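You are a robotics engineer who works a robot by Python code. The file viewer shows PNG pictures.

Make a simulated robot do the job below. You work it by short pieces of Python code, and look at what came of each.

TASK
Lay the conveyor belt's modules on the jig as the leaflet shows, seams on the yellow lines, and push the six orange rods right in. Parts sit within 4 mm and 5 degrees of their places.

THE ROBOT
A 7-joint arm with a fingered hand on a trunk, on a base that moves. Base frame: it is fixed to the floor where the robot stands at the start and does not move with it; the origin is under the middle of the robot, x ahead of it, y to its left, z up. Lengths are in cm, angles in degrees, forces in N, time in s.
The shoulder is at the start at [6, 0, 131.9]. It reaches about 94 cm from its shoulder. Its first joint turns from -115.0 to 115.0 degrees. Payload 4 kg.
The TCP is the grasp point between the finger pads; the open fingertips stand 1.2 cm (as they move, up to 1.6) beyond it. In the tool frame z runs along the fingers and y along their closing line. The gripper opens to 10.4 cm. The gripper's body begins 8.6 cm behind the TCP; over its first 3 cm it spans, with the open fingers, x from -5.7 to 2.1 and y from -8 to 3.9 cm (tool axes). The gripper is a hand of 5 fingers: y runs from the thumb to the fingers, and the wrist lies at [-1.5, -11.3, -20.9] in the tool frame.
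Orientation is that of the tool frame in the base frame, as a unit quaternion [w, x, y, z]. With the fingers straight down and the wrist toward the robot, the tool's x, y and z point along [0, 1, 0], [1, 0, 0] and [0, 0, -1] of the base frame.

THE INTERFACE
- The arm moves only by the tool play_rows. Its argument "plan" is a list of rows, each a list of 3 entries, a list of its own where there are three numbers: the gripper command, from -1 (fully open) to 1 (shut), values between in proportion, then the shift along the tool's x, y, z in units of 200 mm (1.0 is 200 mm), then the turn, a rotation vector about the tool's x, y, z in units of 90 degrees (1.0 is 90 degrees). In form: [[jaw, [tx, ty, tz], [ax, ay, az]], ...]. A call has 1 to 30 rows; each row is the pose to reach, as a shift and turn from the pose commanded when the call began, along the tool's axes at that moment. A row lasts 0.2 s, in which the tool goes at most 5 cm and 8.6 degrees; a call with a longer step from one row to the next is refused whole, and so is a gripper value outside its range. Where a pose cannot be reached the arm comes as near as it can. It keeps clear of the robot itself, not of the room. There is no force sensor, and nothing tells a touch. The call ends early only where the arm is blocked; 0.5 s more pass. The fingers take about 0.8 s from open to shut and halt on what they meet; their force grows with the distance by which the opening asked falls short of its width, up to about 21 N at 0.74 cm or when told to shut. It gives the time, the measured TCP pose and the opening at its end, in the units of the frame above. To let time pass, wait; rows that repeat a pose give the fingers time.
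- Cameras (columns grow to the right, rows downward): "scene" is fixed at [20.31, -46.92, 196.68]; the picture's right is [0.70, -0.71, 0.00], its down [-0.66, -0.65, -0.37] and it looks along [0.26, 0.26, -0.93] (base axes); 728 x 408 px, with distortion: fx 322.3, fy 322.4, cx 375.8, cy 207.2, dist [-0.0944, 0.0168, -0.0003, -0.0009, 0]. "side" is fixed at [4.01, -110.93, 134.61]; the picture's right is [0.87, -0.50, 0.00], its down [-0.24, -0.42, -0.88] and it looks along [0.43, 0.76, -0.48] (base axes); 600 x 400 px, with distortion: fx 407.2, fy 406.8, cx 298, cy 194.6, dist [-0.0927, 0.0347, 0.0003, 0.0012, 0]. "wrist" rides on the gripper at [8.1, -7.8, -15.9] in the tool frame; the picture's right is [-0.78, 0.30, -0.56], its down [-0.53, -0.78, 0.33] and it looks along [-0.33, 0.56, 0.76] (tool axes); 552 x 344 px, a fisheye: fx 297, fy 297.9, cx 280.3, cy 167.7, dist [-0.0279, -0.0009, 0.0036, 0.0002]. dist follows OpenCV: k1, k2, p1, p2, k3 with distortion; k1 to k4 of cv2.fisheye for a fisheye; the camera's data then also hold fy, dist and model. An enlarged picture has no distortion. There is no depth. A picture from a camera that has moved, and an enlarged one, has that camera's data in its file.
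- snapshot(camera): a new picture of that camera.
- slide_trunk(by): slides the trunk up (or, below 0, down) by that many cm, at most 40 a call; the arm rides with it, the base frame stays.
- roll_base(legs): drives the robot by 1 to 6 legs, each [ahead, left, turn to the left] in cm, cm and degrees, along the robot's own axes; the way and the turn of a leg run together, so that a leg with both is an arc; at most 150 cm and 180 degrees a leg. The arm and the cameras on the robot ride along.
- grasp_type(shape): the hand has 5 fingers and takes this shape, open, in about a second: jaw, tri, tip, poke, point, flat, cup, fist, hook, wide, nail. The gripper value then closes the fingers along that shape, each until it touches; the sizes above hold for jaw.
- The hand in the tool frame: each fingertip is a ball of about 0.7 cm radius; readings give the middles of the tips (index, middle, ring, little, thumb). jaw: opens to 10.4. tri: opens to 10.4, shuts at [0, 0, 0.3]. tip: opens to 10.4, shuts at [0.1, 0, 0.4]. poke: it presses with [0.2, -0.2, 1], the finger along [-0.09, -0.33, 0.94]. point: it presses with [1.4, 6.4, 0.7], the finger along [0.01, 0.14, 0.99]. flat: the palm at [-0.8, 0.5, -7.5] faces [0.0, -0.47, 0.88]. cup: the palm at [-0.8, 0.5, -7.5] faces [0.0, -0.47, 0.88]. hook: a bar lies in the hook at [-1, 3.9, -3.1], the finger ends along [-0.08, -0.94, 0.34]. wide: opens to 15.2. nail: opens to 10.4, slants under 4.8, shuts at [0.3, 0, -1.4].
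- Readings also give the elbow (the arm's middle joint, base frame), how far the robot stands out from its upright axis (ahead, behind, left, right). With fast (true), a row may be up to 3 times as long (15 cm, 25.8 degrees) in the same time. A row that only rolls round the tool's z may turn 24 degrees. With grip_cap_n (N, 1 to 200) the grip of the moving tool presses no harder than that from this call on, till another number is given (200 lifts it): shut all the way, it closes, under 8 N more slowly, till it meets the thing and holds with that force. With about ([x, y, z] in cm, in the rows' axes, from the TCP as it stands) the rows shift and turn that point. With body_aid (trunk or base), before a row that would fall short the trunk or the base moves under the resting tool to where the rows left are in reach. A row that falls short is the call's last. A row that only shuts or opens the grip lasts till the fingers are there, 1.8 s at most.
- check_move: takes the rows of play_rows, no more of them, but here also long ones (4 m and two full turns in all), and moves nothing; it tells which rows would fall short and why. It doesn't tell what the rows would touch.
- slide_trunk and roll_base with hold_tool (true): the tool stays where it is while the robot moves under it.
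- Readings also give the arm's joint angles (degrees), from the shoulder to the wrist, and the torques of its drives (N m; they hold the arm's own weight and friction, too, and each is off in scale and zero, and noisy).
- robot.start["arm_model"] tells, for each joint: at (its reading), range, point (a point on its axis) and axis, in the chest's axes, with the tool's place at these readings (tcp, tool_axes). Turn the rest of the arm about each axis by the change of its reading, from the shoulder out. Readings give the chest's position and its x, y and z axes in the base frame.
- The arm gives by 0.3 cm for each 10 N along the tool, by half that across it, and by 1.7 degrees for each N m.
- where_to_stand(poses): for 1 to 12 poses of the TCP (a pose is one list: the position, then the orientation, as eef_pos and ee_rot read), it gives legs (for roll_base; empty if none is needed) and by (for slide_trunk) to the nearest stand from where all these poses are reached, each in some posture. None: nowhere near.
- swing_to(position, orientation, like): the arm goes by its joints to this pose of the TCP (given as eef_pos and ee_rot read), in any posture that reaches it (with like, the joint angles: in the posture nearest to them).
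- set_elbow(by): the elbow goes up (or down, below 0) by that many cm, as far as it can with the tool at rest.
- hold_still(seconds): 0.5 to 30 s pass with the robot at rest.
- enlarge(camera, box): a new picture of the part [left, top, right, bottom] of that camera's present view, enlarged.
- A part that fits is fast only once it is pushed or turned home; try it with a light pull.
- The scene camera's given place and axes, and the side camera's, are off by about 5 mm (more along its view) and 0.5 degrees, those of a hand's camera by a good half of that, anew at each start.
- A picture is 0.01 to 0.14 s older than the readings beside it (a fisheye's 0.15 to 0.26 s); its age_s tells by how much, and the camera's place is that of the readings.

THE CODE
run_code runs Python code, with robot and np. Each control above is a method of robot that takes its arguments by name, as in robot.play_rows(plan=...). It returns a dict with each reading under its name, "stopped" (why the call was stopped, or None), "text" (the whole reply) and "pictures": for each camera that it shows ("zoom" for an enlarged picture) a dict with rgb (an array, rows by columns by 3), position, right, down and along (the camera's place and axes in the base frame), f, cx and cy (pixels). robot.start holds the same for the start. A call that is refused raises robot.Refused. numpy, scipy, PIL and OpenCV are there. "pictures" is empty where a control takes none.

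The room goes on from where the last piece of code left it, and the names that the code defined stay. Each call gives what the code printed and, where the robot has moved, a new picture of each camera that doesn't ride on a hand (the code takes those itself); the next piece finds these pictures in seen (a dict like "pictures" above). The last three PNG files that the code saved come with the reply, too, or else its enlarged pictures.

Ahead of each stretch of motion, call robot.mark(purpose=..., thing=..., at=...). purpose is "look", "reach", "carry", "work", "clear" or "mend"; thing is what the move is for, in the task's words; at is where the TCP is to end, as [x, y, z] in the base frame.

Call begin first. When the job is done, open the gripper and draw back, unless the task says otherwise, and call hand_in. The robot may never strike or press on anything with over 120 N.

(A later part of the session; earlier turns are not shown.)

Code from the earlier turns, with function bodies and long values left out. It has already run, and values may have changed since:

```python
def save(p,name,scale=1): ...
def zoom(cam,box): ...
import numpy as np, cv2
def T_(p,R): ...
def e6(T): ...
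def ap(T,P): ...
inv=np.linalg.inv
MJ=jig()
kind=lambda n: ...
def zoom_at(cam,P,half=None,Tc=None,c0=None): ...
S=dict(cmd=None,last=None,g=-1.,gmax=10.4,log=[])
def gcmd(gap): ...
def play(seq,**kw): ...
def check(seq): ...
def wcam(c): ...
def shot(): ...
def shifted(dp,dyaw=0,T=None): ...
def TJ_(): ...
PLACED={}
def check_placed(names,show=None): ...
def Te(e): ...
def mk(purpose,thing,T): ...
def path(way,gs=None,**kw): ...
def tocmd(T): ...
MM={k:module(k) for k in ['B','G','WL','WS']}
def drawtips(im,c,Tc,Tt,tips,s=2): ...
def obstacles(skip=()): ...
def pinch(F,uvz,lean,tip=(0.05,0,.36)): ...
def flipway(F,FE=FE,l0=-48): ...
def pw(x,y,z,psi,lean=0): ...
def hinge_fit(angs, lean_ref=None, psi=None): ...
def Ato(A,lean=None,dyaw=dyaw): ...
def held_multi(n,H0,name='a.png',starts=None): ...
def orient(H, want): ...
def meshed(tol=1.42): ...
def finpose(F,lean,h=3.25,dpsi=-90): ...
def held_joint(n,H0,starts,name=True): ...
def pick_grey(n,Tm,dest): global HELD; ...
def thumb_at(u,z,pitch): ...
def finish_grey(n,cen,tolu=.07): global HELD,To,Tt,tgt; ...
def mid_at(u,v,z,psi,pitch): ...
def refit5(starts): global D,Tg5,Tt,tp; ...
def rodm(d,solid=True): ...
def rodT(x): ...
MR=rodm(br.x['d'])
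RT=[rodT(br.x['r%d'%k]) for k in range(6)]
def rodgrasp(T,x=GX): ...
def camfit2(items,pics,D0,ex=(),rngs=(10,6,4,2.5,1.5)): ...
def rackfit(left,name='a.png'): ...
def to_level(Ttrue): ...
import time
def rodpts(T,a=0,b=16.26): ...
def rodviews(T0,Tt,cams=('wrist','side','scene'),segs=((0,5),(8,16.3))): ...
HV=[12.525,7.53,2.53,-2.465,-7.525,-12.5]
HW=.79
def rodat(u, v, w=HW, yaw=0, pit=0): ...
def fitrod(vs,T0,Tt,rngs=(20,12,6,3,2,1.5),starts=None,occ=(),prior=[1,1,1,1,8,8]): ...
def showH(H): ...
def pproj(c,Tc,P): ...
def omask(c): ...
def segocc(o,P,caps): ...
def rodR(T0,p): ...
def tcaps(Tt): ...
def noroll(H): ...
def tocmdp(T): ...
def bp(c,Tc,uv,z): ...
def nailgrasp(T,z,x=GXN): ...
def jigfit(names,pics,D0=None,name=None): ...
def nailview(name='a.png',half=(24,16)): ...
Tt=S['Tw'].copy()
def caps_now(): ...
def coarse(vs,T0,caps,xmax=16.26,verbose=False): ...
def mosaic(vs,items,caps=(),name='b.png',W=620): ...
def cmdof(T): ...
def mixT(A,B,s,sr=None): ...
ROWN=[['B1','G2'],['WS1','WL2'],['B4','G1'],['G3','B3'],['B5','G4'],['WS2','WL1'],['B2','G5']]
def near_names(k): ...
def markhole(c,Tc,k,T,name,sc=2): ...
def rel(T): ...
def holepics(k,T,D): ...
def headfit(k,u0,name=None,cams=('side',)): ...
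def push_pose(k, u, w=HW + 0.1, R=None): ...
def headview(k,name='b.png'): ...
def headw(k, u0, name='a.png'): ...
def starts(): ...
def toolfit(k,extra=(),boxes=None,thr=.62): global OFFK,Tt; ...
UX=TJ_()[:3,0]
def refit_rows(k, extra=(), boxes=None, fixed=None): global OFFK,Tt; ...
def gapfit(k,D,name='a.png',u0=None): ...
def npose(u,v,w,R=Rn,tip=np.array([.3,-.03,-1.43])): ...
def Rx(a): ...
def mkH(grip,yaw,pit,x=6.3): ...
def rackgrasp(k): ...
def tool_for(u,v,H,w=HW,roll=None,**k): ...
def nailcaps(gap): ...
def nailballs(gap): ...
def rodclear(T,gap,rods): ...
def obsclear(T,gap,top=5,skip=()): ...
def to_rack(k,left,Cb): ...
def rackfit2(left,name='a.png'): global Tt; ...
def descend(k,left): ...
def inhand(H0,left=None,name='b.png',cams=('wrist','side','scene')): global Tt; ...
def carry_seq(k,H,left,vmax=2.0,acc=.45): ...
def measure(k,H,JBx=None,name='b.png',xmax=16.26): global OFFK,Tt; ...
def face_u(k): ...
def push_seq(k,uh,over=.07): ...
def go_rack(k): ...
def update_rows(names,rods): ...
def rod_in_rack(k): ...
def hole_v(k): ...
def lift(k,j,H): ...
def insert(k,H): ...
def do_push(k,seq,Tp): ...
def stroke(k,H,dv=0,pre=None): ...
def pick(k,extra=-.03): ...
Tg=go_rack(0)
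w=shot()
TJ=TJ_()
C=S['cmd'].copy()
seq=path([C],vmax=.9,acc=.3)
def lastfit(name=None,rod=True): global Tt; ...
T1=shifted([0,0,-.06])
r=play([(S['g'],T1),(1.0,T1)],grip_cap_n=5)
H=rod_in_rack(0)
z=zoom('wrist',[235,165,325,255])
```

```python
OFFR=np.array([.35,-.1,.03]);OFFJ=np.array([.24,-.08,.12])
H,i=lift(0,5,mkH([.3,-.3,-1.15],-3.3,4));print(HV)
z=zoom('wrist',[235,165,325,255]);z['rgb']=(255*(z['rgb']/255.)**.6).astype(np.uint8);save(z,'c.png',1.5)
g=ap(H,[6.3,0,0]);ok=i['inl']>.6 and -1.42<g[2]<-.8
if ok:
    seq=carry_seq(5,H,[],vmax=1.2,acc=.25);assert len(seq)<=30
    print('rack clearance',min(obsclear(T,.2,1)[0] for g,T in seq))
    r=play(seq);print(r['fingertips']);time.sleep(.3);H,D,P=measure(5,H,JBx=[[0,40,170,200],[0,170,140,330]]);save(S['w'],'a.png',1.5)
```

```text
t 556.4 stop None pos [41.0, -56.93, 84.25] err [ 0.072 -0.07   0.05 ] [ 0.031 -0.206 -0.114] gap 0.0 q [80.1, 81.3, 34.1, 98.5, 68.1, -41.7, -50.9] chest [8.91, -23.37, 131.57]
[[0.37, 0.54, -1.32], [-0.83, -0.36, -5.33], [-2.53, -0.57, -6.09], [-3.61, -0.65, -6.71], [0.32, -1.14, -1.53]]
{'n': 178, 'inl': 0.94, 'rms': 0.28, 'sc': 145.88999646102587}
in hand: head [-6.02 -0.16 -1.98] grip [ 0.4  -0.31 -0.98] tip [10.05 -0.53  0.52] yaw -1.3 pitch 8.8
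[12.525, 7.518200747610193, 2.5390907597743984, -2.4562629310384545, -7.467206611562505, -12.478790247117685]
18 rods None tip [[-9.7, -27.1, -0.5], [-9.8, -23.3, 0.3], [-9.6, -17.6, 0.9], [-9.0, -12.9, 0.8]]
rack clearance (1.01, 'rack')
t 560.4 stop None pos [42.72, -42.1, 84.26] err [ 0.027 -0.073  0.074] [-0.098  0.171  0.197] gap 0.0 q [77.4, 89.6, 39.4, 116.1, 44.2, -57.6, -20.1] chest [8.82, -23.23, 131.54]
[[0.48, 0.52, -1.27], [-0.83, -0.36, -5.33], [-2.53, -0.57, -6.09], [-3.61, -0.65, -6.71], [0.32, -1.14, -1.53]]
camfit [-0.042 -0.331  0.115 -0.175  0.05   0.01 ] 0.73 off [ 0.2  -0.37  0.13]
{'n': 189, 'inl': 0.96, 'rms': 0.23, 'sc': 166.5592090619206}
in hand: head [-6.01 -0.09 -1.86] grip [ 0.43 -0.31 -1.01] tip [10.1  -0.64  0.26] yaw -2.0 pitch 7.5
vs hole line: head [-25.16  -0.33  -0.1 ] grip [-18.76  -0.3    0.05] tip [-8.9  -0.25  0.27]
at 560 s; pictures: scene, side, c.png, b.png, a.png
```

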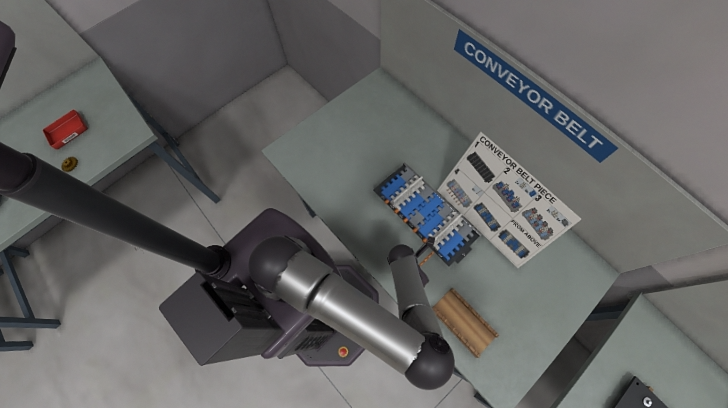

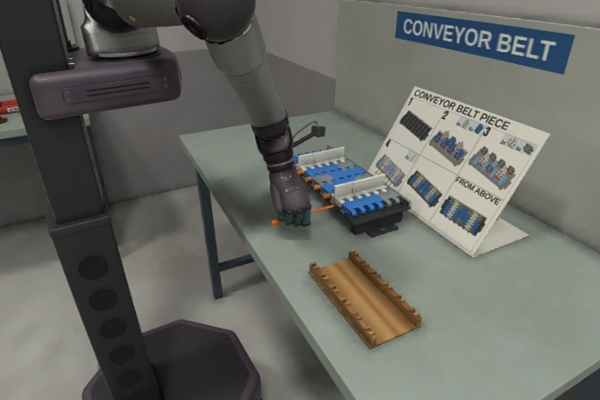

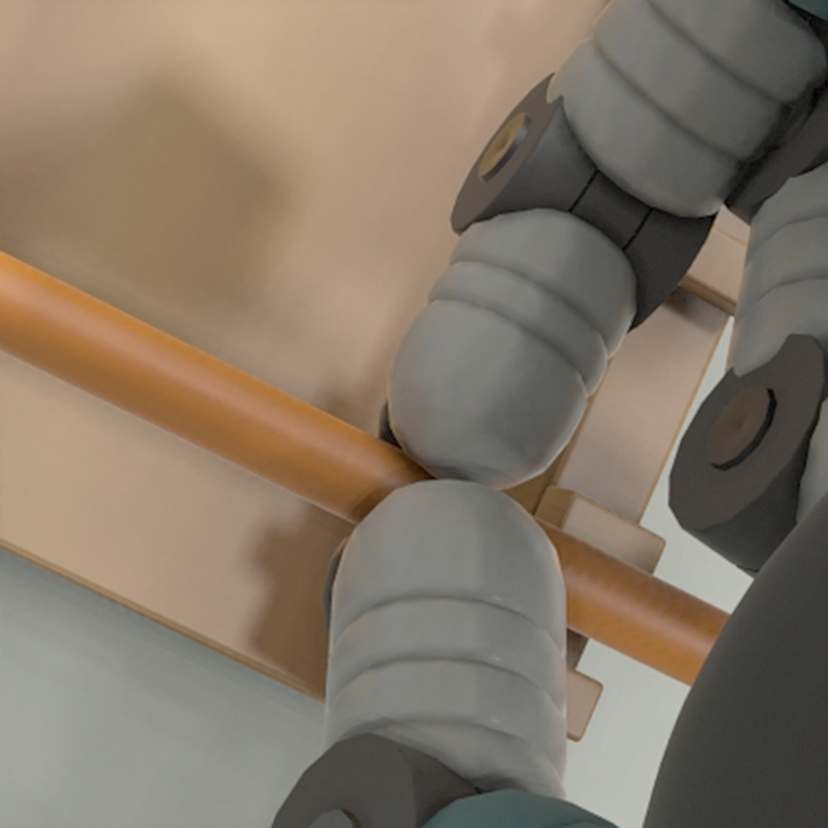

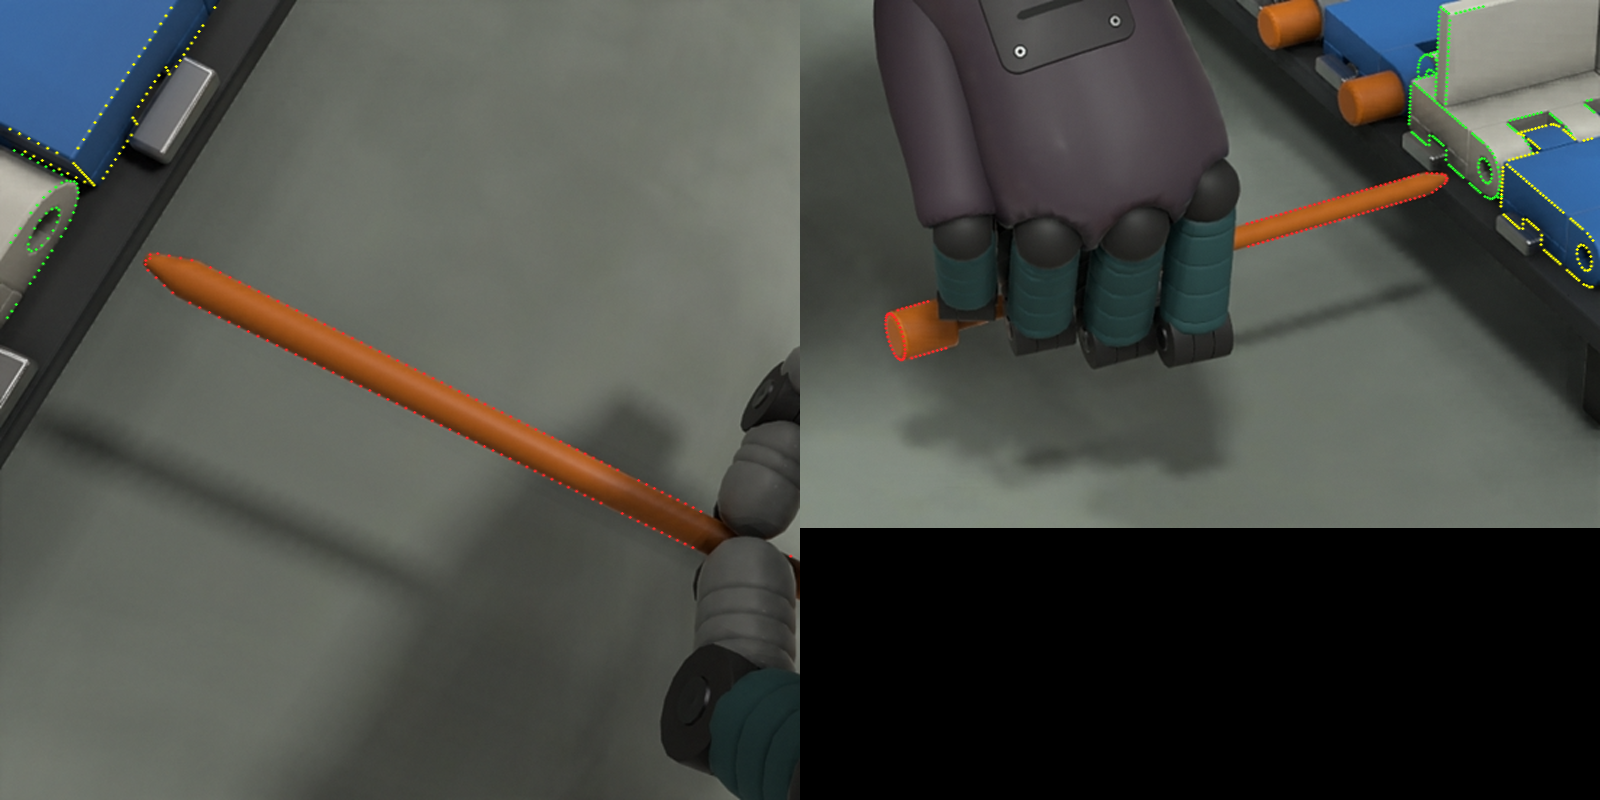

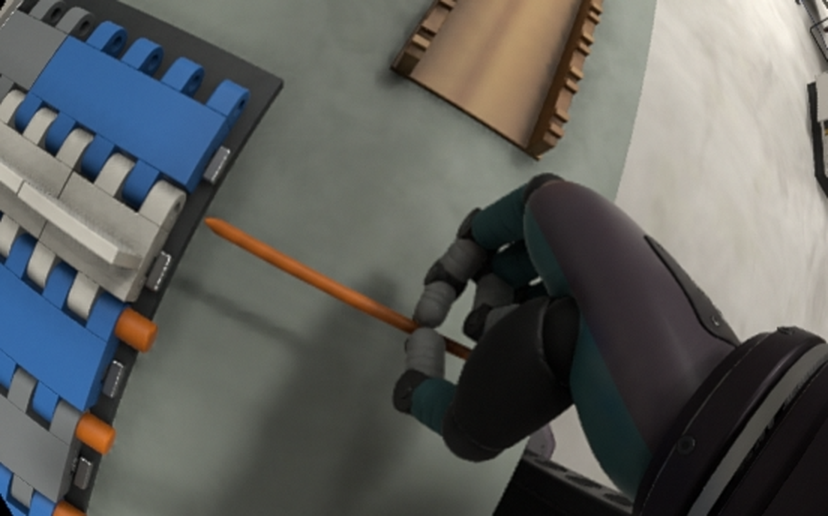

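```python
k=5;mk('work','orange rod',tool_for(.3,HV[k],H));uf=face_u(k)
seq=path([rel(tool_for(uf-.45,HV[k]-.1,H))],vmax=.5,wmax=1.6,acc=.22);r=play(seq);time.sleep(.3)
H,D,P=measure(k,H,JBx=[[0,40,170,200],[0,170,140,330]],name=None);holepics(k,Tt@H,D);uh=None
if np.hypot(*P[2,1:])<.14 and np.hypot(*P[0,1:])<.45:
    uh=stroke(5,H);seq,Tp=push_seq(5,uh,over=-.02)
else: print('NOT ALIGNED')
```

```text
t 561.7 stop None pos [43.73, -41.96, 84.24] err [ 0.092 -0.085  0.095] [-0.144  0.006  0.128] gap 0.0 q [75.4, 89.4, 40.4, 114.5, 47.6, -57.7, -21.2] chest [8.83, -23.23, 131.54]
camfit [-0.045 -0.109 -0.054 -0.106 -0.075 -0.061] 0.73 off [ 0.16 -0.18  0.09]
{'n': 191, 'inl': 0.93, 'rms': 0.24, 'sc': 160.4582284357105}
in hand: head [-5.9  -0.09 -1.84] grip [ 0.54 -0.31 -0.99] tip [10.21 -0.64  0.29] yaw -2.0 pitch 7.5
vs hole line: head [-24.15   0.09  -0.07] grip [-17.75   0.09  -0.05] tip [-7.89  0.07 -0.02]
t 565.2 stop None pos [51.93, -42.41, 84.32] err [0.129 0.032 0.121] [0.171 0.272 0.05 ] gap 0.0 q [66.7, 90.3, 46.0, 102.2, 59.8, -57.0, -29.6] chest [8.81, -23.39, 131.48]
[[0.48, 0.52, -1.27], [-0.83, -0.36, -5.33], [-2.53, -0.57, -6.09], [-3.61, -0.65, -6.71], [0.32, -1.14, -1.53]]
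camfit [-0.064 -0.087  0.012 -0.008  0.048  0.004] 0.81 off [ 0.18 -0.13  0.08] tcp [  -9.854  -12.34    -0.31  -159.27    -6.079   -4.491]
head [-16.02 -12.48   0.78] {'n': 64, 'inl': 0.75, 'rms': 0.32, 'sc': 40.47003420868651}
tips at [ -9.68 -12.75   1.11] face -7.49
22 rod clearance sliding back [(0.71, 0), (0.78, 8), (0.79, 8), (0.44, 0), (0.43, 0), (0.81, 0), (1.03, 0)] end [(0.69, 'deck'), (0.83, 'WS2fin')] [(1.29, 0)]
at 565 s; pictures: scene, side, a.png, c.png, b.png
```

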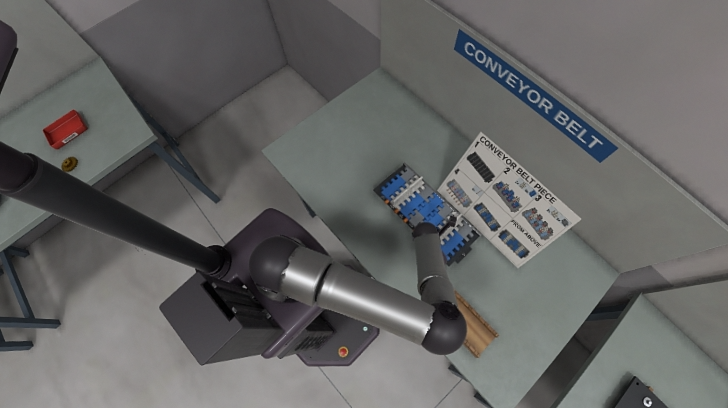

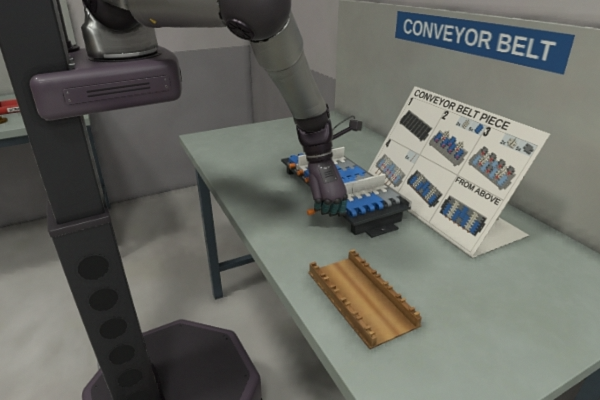

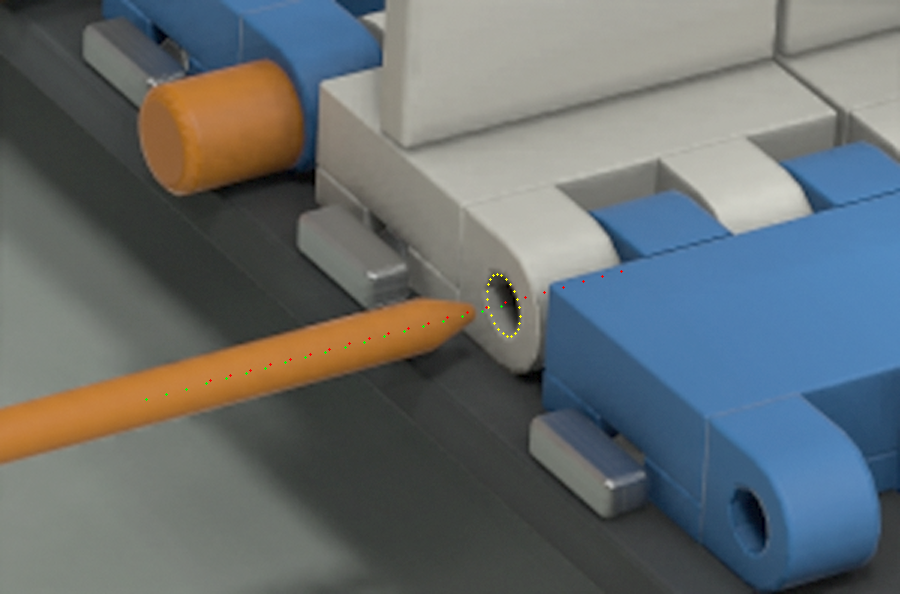

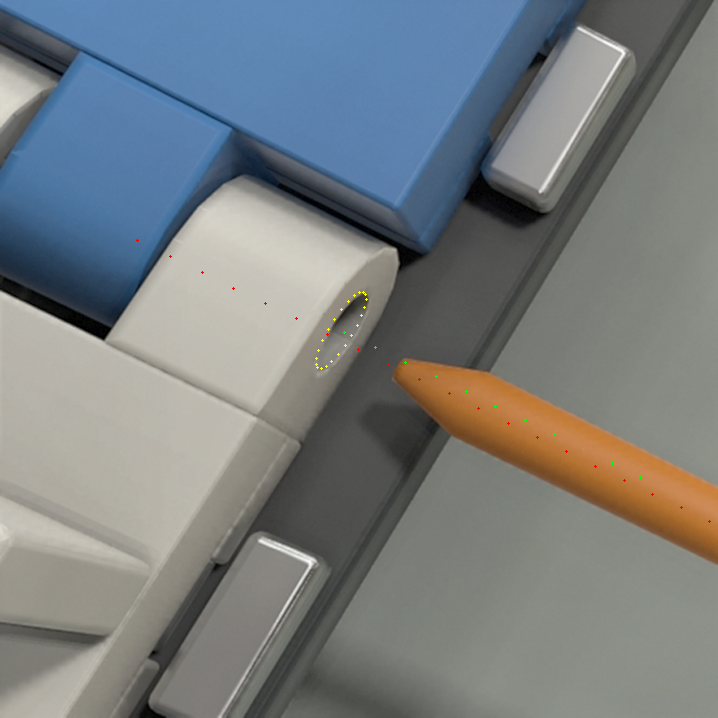

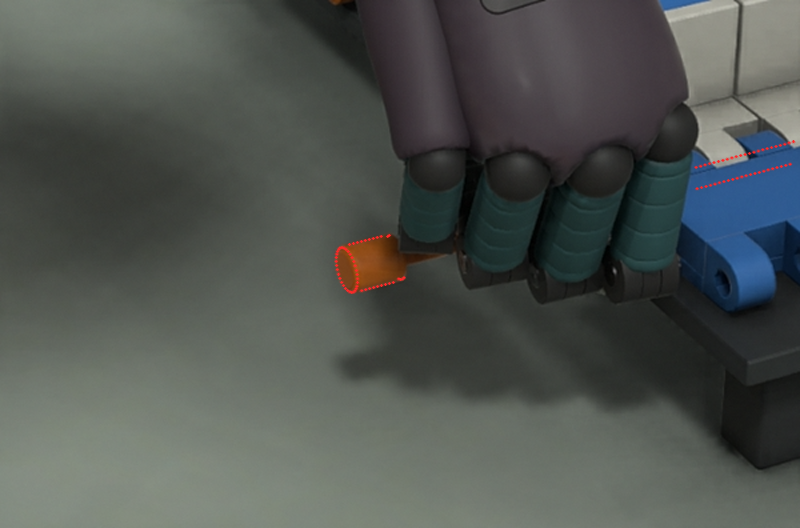

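```python
g=do_push(5,seq,Tp)
```

```text
t 571.9 stop None pos [51.66, -42.16, 83.93] err [ 0.027  0.007 -0.024] [ 0.17   0.114 -0.175] gap 0.0 q [63.6, 90.6, 46.4, 98.6, 67.3, -60.2, -35.4] chest [8.91, -23.28, 131.82]
[[0.77, 0.11, -1.47], [-0.78, -0.26, -5.92], [-2.43, -0.49, -6.53], [-3.65, -0.51, -6.97], [0.23, -0.61, -1.56]] [-1.72, -19.43, 7.95, -1.4, -0.81, 0.32, -0.22]
camfit [-0.025 -0.145  0.116 -0.006  0.135  0.166] 0.46 off [-0.08 -0.13  0.11] tcp [ -10.303  -12.092   -0.525 -160.015   -0.078   -3.997]
WS2 [-4.915 -9.992  0.     0.     0.     0.367] {'n': 593, 'inl': 0.7, 'rms': 0.36, 'sc': 342.417594134055} face [ -7.35 -12.51   0.  ]
head [ -8.97 -12.41   0.74] {'n': 119, 'inl': 0.63, 'rms': 0.37, 'sc': 50.53099887387377} gap 0.12
at 572 s; pictures: scene, side, a.png, c.png
```

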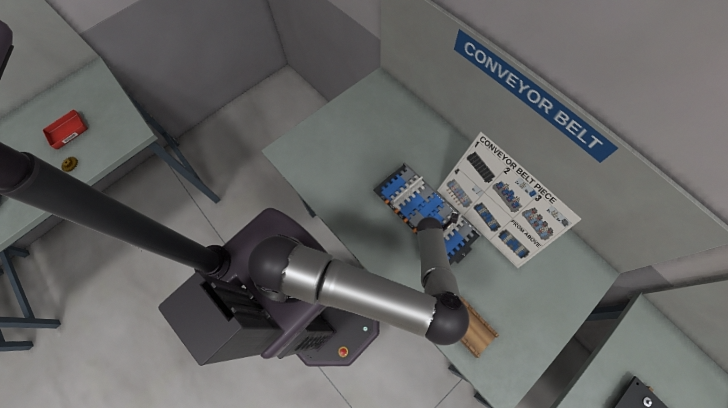

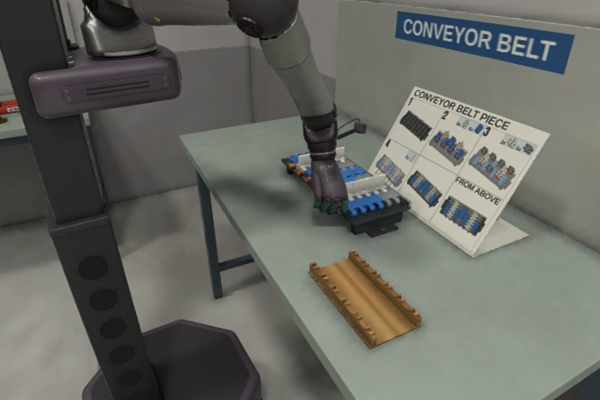

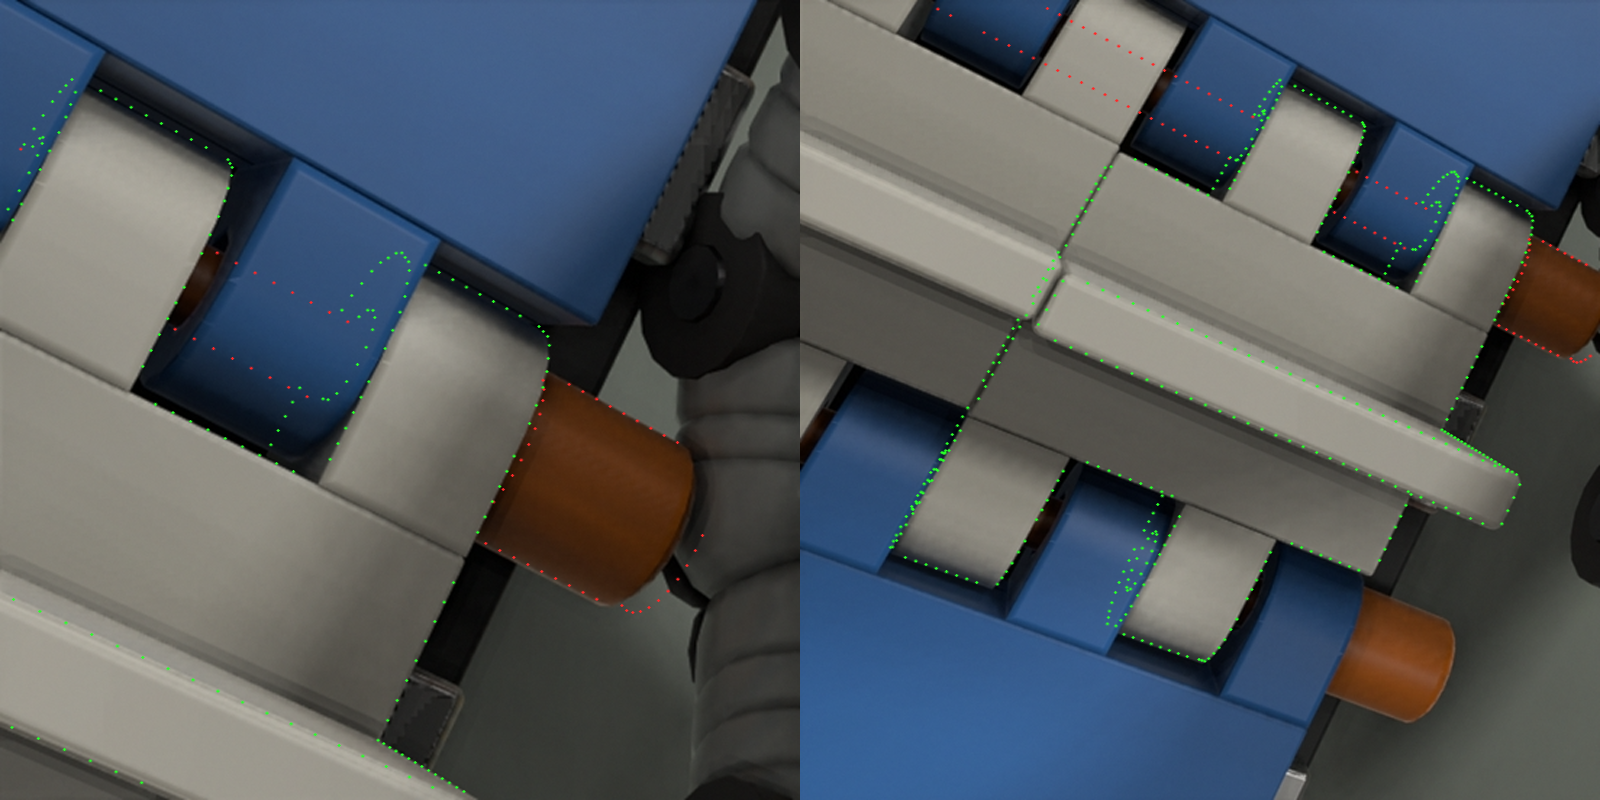

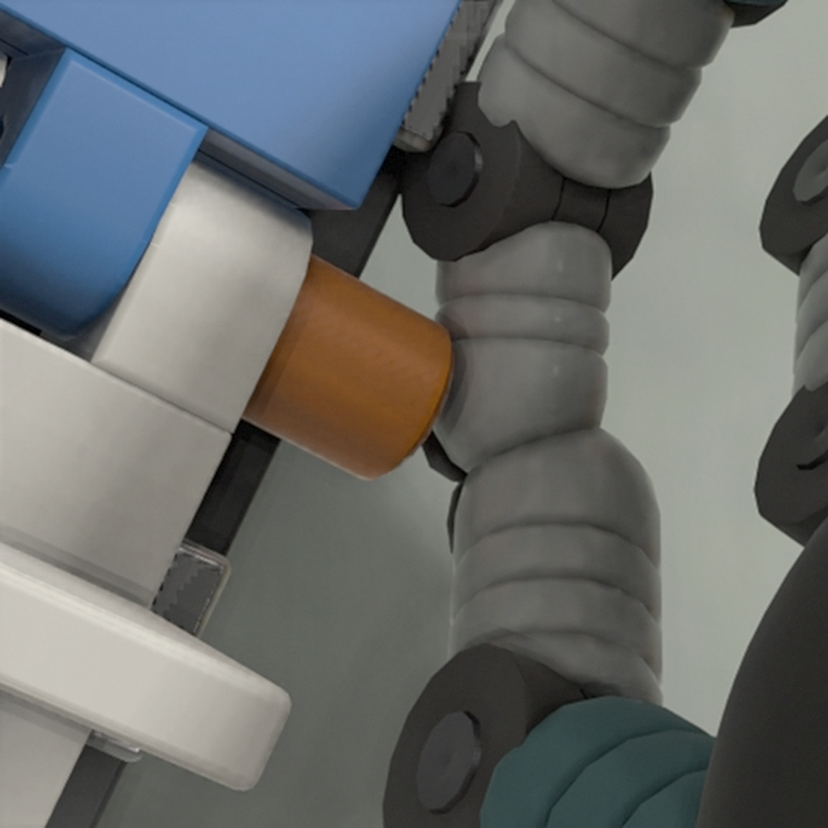

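```python
PLACED['R5']=T_([-8.82,-12.43,.73],np.eye(3))
Cb=shifted(-UX*4.5+[0,0,.6]);Ce=S['cmd'].copy();Ce[:3,3]=[43,-58,106]
seq=path([Cb,Ce],vmax=4,acc=.9,blend=3);seq=[(1.0 if j<2 else (gcmd(3) if j<5 else -1.0),T) for j,(g,T) in enumerate(seq)]
print(len(seq),np.round([T[:3,3] for g,T in seq[:7]],1));check(seq)
mk('clear','orange rod',Ce);r=play(seq,grip_cap_n=200);print(r['fingertips']);time.sleep(.3);shot();Tt=S['Tw'].copy()
TJ=TJ_();Pj=ap(TJ,[[u,v,w_] for u in(-10,9) for v in(-19,19) for w_ in(0,4.5)])
z=zoom_at('scene',Pj);save(z,'a.png',2)
z=zoom_at('side',Pj);save(z,'b.png',2)
z=zoom('scene',[470,215,560,280]);save(z,'c.png',1.5)
```

```text
13 [[ 51.2 -42.1  84. ]
 [ 50.1 -42.1  84.2]
 [ 48.1 -42.   84.5]
 [ 46.8 -43.3  86.4]
 [ 46.2 -45.4  89.2]
 [ 45.7 -47.6  92.2]
 [ 45.1 -49.9  95.2]]
13 rows: every row is in reach
fingertips at the last pose, as now bent (base frame): [[43.9, -58.7, 107.5], [42.1, -59.7, 111.7], [40.4, -59.4, 112.4], [39.2, -59.5, 112.8], [43.3, -58.0, 107.8]]
t 575.6 stop None pos [42.99, -58.09, 106.02] err [-0.01 -0.09  0.02] [-0.057  0.109 -0.066] gap 9.74 q [93.6, 59.6, 60.2, 107.8, 95.0, -58.7, -73.5] chest [8.8, -23.31, 131.55]
[[0.08, 5.89, 0.19], [-0.86, -0.42, -4.74], [-2.48, -0.67, -5.56], [-3.64, -0.88, -6.27], [0.02, -5.92, 0.24]]
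at 578 s; pictures: scene, side, a.png, b.png, c.png
```

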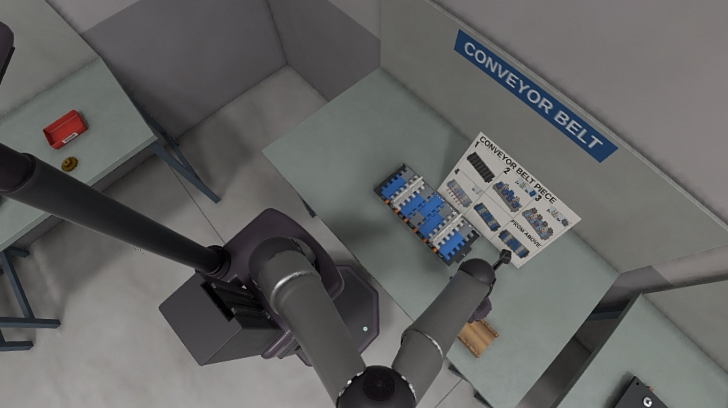

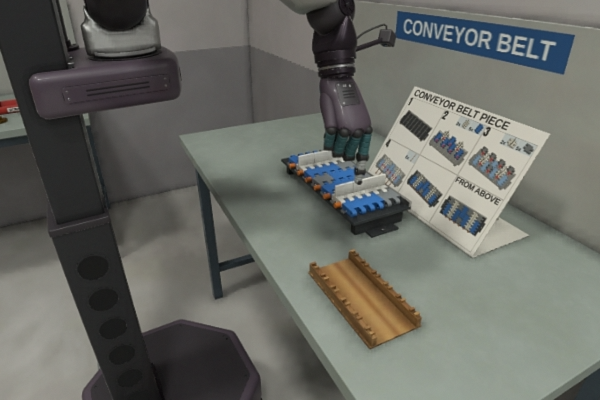

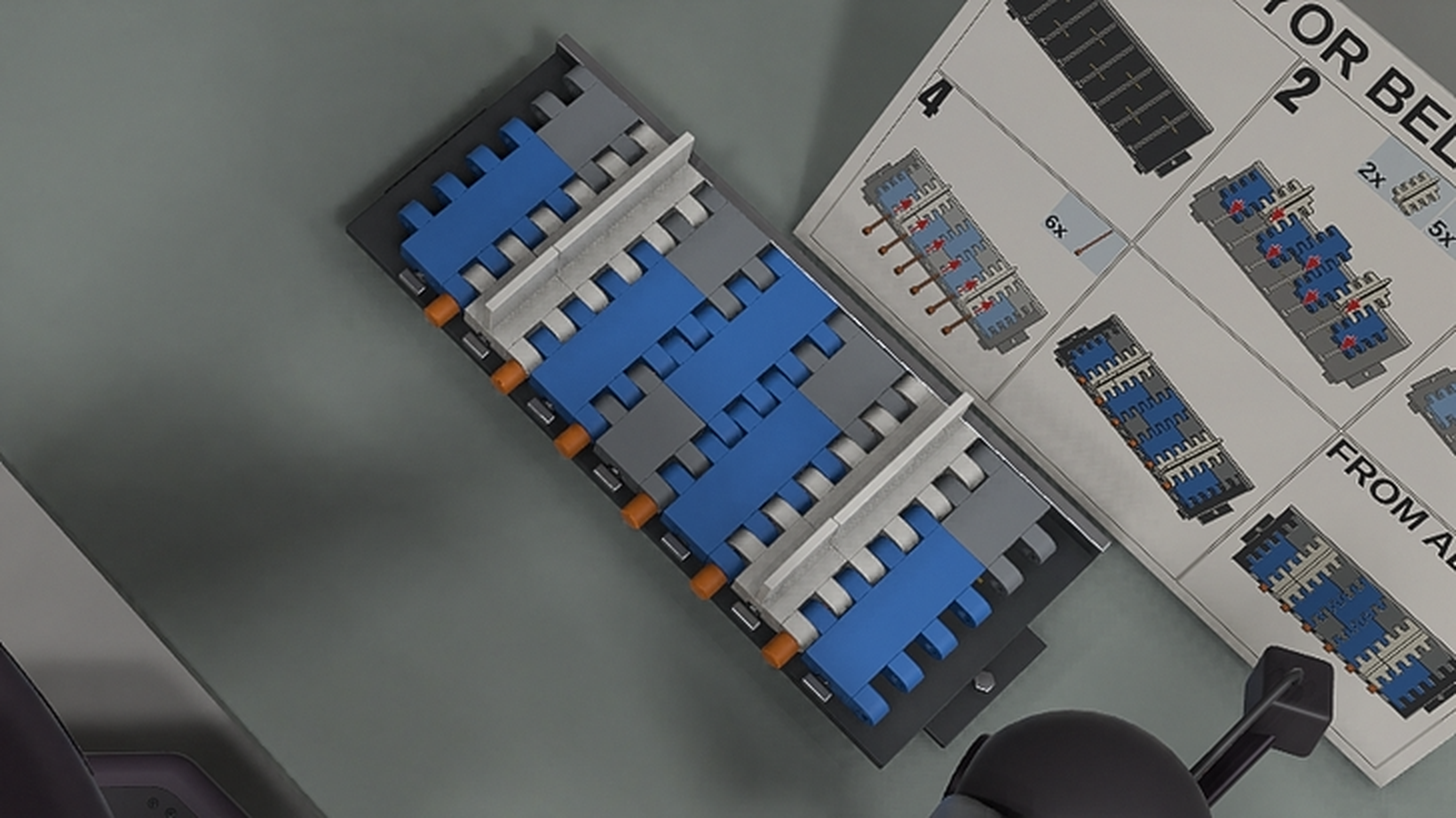

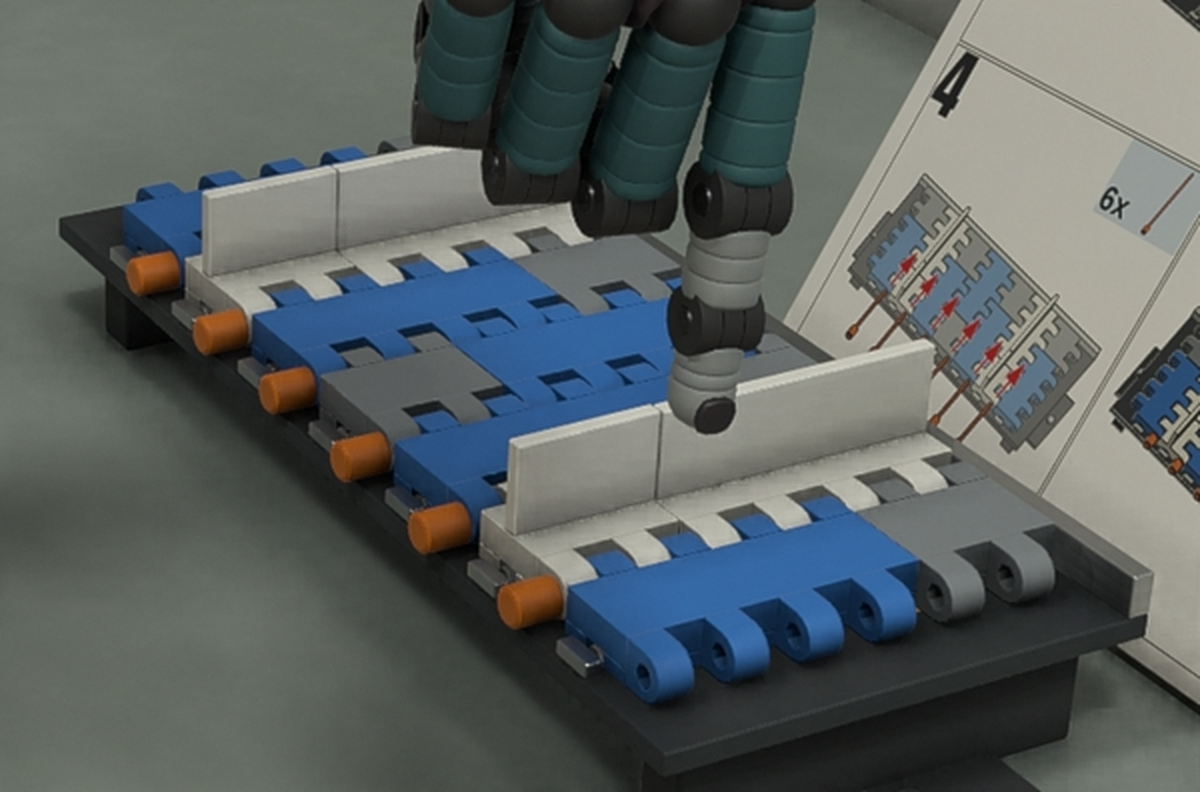

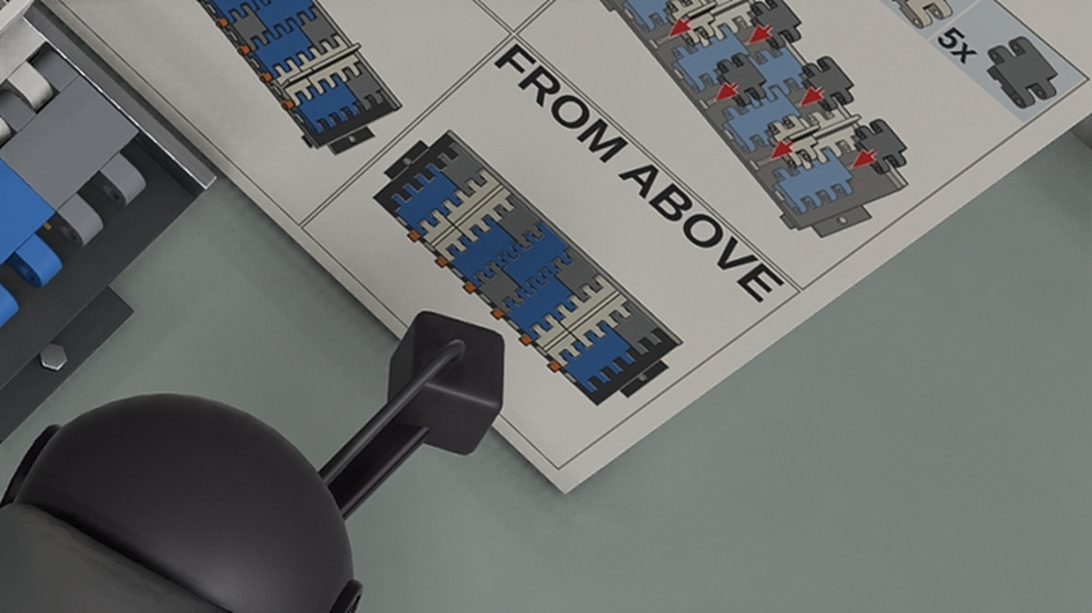

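```python
names=[n for r_ in ROWN for n in r_]
update_rows(names,range(6))
print('--- offsets from nominal (cm, deg)')
for k,r_ in enumerate(ROWN):
    for n in r_:
        e=e6(PLACED[n]);nom=min([-5,-2.5,2.5,5],key=lambda a:abs(a-e[0]));print(n,'du %.2f dv %.2f yaw %.1f'%(e[0]-nom,e[1]-(15-5*k),e[5]))
for k in range(6):
    p=PLACED['R%d'%k][:3,3];print('rod',k,'shoulder du %.2f dv %.2f dw %.2f gap %.2f'%(p[0]+1.508+7.45,p[1]-(12.5-5*k),p[2]-HW,face_u(k)-p[0]-1.508))
out=check_placed(names)
a=zoom_at('side',ap(TJ,[[-9,15,0],[-7,-1,2]]));b=zoom_at('side',ap(TJ,[[-9,1,0],[-7,-16,2]]))
save(a,'a.png',1.5);save(b,'b.png',1.5)
```

```text
B1 [-2.283 15.006 -0.435] 571 0.87 was [-2.287 14.993 -0.401]
G2 [ 5.142 14.968 -0.251] 212 0.87 was [ 5.131 14.959 -0.285]
WS1 [-4.824 10.004  0.599] 476 0.87 was [-4.816 10.001  0.51 ]
WL2 [ 2.639  9.986 -0.334] 529 0.89 was [ 2.647  9.986 -0.261]
B4 [-2.271  5.03  -0.169] 598 0.84 was [-2.264  5.03  -0.117]
G1 [ 5.122  4.997 -0.081] 289 0.83 was [ 5.117  4.999 -0.025]
G3 [-4.904  0.022 -0.27 ] 374 0.83 was [-4.91   0.023 -0.228]
B3 [ 2.567  0.007 -0.432] 524 0.79 was [ 2.555  0.006 -0.413]
B5 [-2.482 -4.992  0.269] 537 0.74 was [-2.528 -4.997 -0.104]
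G4 [ 4.949 -4.992  0.44 ] 178 0.78 was [ 4.957 -4.987  0.561]
WS2 [-4.835 -9.989  0.708] 484 0.79 was [-5.023 -9.994 -0.361]
WL1 [ 2.599 -9.995  0.404] 636 0.83 was [  2.464 -10.025   0.44 ]
B2 [ -2.418 -14.985  -0.392] 822 0.86 was [ -2.581 -15.018  -0.007]
G5 [  4.985 -15.016  -0.38 ] 419 0.89 was [  4.901 -15.01    0.337]
R0 [-8.74 12.6   0.75] 155 0.77 gap -0.02
R1 [-8.72  7.44  0.72] 149 0.74 gap -0.04
R2 [-8.72  2.61  0.74] 156 0.76 gap -0.01
R3 [-8.83 -2.43  0.71] 121 0.82 gap -0.05
R4 [-8.89 -7.48  0.72] 155 0.77 gap -0.04
R5 [ -8.73 -12.43   0.73] 156 0.79 gap -0.04
--- offsets from nominal (cm, deg)
B1 du 0.22 dv 0.01 yaw -0.4
G2 du 0.14 dv -0.03 yaw -0.3
WS1 du 0.18 dv 0.00 yaw 0.6
WL2 du 0.14 dv -0.01 yaw -0.3
B4 du 0.23 dv 0.03 yaw -0.2
G1 du 0.12 dv -0.00 yaw -0.1
G3 du 0.10 dv 0.02 yaw -0.3
B3 du 0.07 dv 0.01 yaw -0.4
B5 du 0.02 dv 0.01 yaw 0.3
G4 du -0.05 dv 0.01 yaw 0.4
WS2 du 0.16 dv 0.01 yaw 0.7
WL1 du 0.10 dv 0.00 yaw 0.4
B2 du 0.08 dv 0.01 yaw -0.4
G5 du -0.01 dv -0.02 yaw -0.4
rod 0 shoulder du 0.22 dv 0.10 dw -0.04 gap -0.02
rod 1 shoulder du 0.24 dv -0.06 dw -0.07 gap -0.04
rod 2 shoulder du 0.23 dv 0.11 dw -0.05 gap -0.01
rod 3 shoulder du 0.13 dv 0.07 dw -0.08 gap -0.05
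rod 4 shoulder du 0.07 dv 0.02 dw -0.07 gap -0.04
rod 5 shoulder du 0.23 dv 0.07 dw -0.06 gap -0.04
B1 [-2.285 15.005  0.004  0.103 -0.016 -0.412] {'n': 572, 'inl': 0.86, 'rms': 0.29, 'sc': 422.14840767442695}
G2 [ 5.15  14.975 -0.017  0.021 -0.    -0.264] {'n': 213, 'inl': 0.88, 'rms': 0.33, 'sc': 152.46193357476994}
WS1 [-4.815 10.007  0.018  0.146 -0.379  0.547] {'n': 476, 'inl': 0.84, 'rms': 0.35, 'sc': 336.6526820091835}
WL2 [ 2.65   9.996 -0.025  0.037  0.064 -0.299] {'n': 526, 'inl': 0.91, 'rms': 0.28, 'sc': 425.02138919379036}
B4 [-2.265  5.038 -0.007  0.236 -0.055 -0.13 ] {'n': 602, 'inl': 0.84, 'rms': 0.31, 'sc': 438.222862560329}
G1 [ 5.118  4.997  0.008  0.234 -0.035  0.056] {'n': 287, 'inl': 0.82, 'rms': 0.28, 'sc': 208.3994435405032}
G3 [-4.913  0.013  0.018  0.184 -0.066 -0.229] {'n': 369, 'inl': 0.83, 'rms': 0.3, 'sc': 263.2534890941656}
B3 [ 2.561  0.017 -0.009  0.378  0.247 -0.29 ] {'n': 514, 'inl': 0.78, 'rms': 0.29, 'sc': 342.27412324049453}
B5 [-2.496 -4.992  0.01   0.309  0.039  0.282] {'n': 516, 'inl': 0.77, 'rms': 0.34, 'sc': 327.6939414843224}
G4 [ 4.758 -5.009  0.387  1.069  1.086  0.817] {'n': 215, 'inl': 0.68, 'rms': 0.29, 'sc': 126.40928468499744}
WS2 [-4.808 -9.941 -0.02   0.492 -0.389  1.006] {'n': 518, 'inl': 0.81, 'rms': 0.34, 'sc': 349.49371911144226}
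WL1 [ 2.594 -9.983  0.002  0.166  0.094  0.424] {'n': 640, 'inl': 0.84, 'rms': 0.3, 'sc': 466.0907010789356}
B2 [ -2.413 -14.979  -0.002   0.098  -0.023  -0.352] {'n': 831, 'inl': 0.84, 'rms': 0.35, 'sc': 567.6162118104897}
G5 [  4.981 -15.015   0.002   0.135   0.099  -0.331] {'n': 419, 'inl': 0.88, 'rms': 0.31, 'sc': 295.3905568385898}
at 613 s; pictures: a.png, b.png
```

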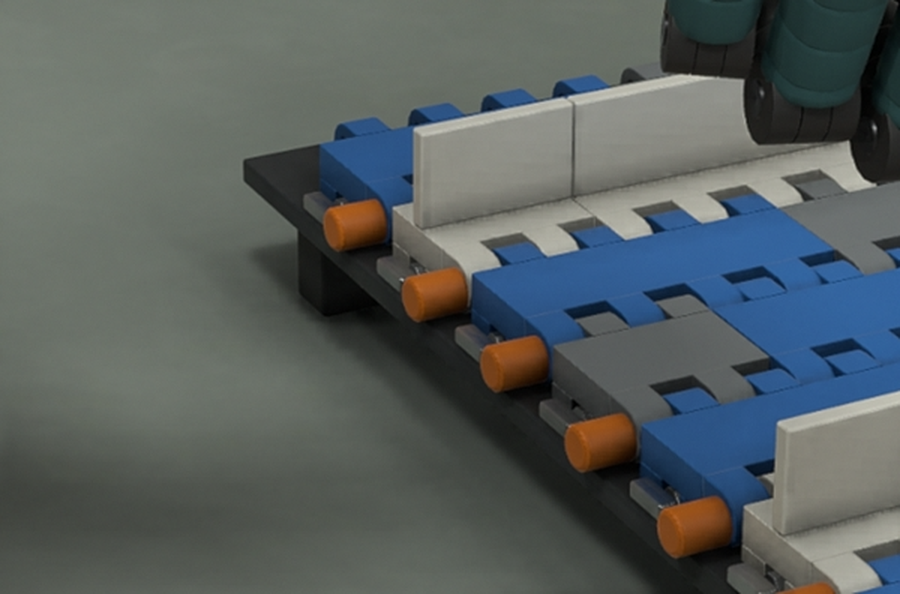

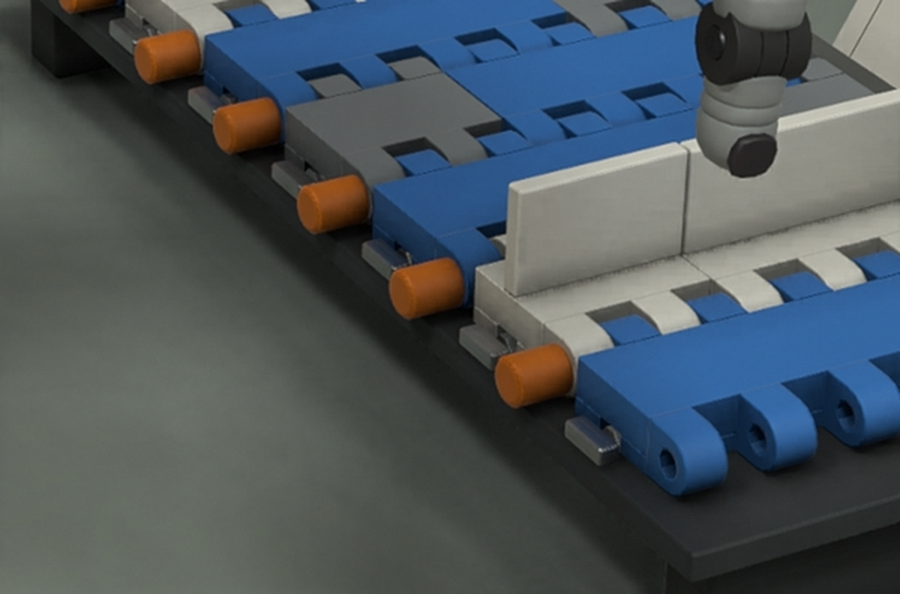

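Request:
hand_in()

```text
Handed in.
```

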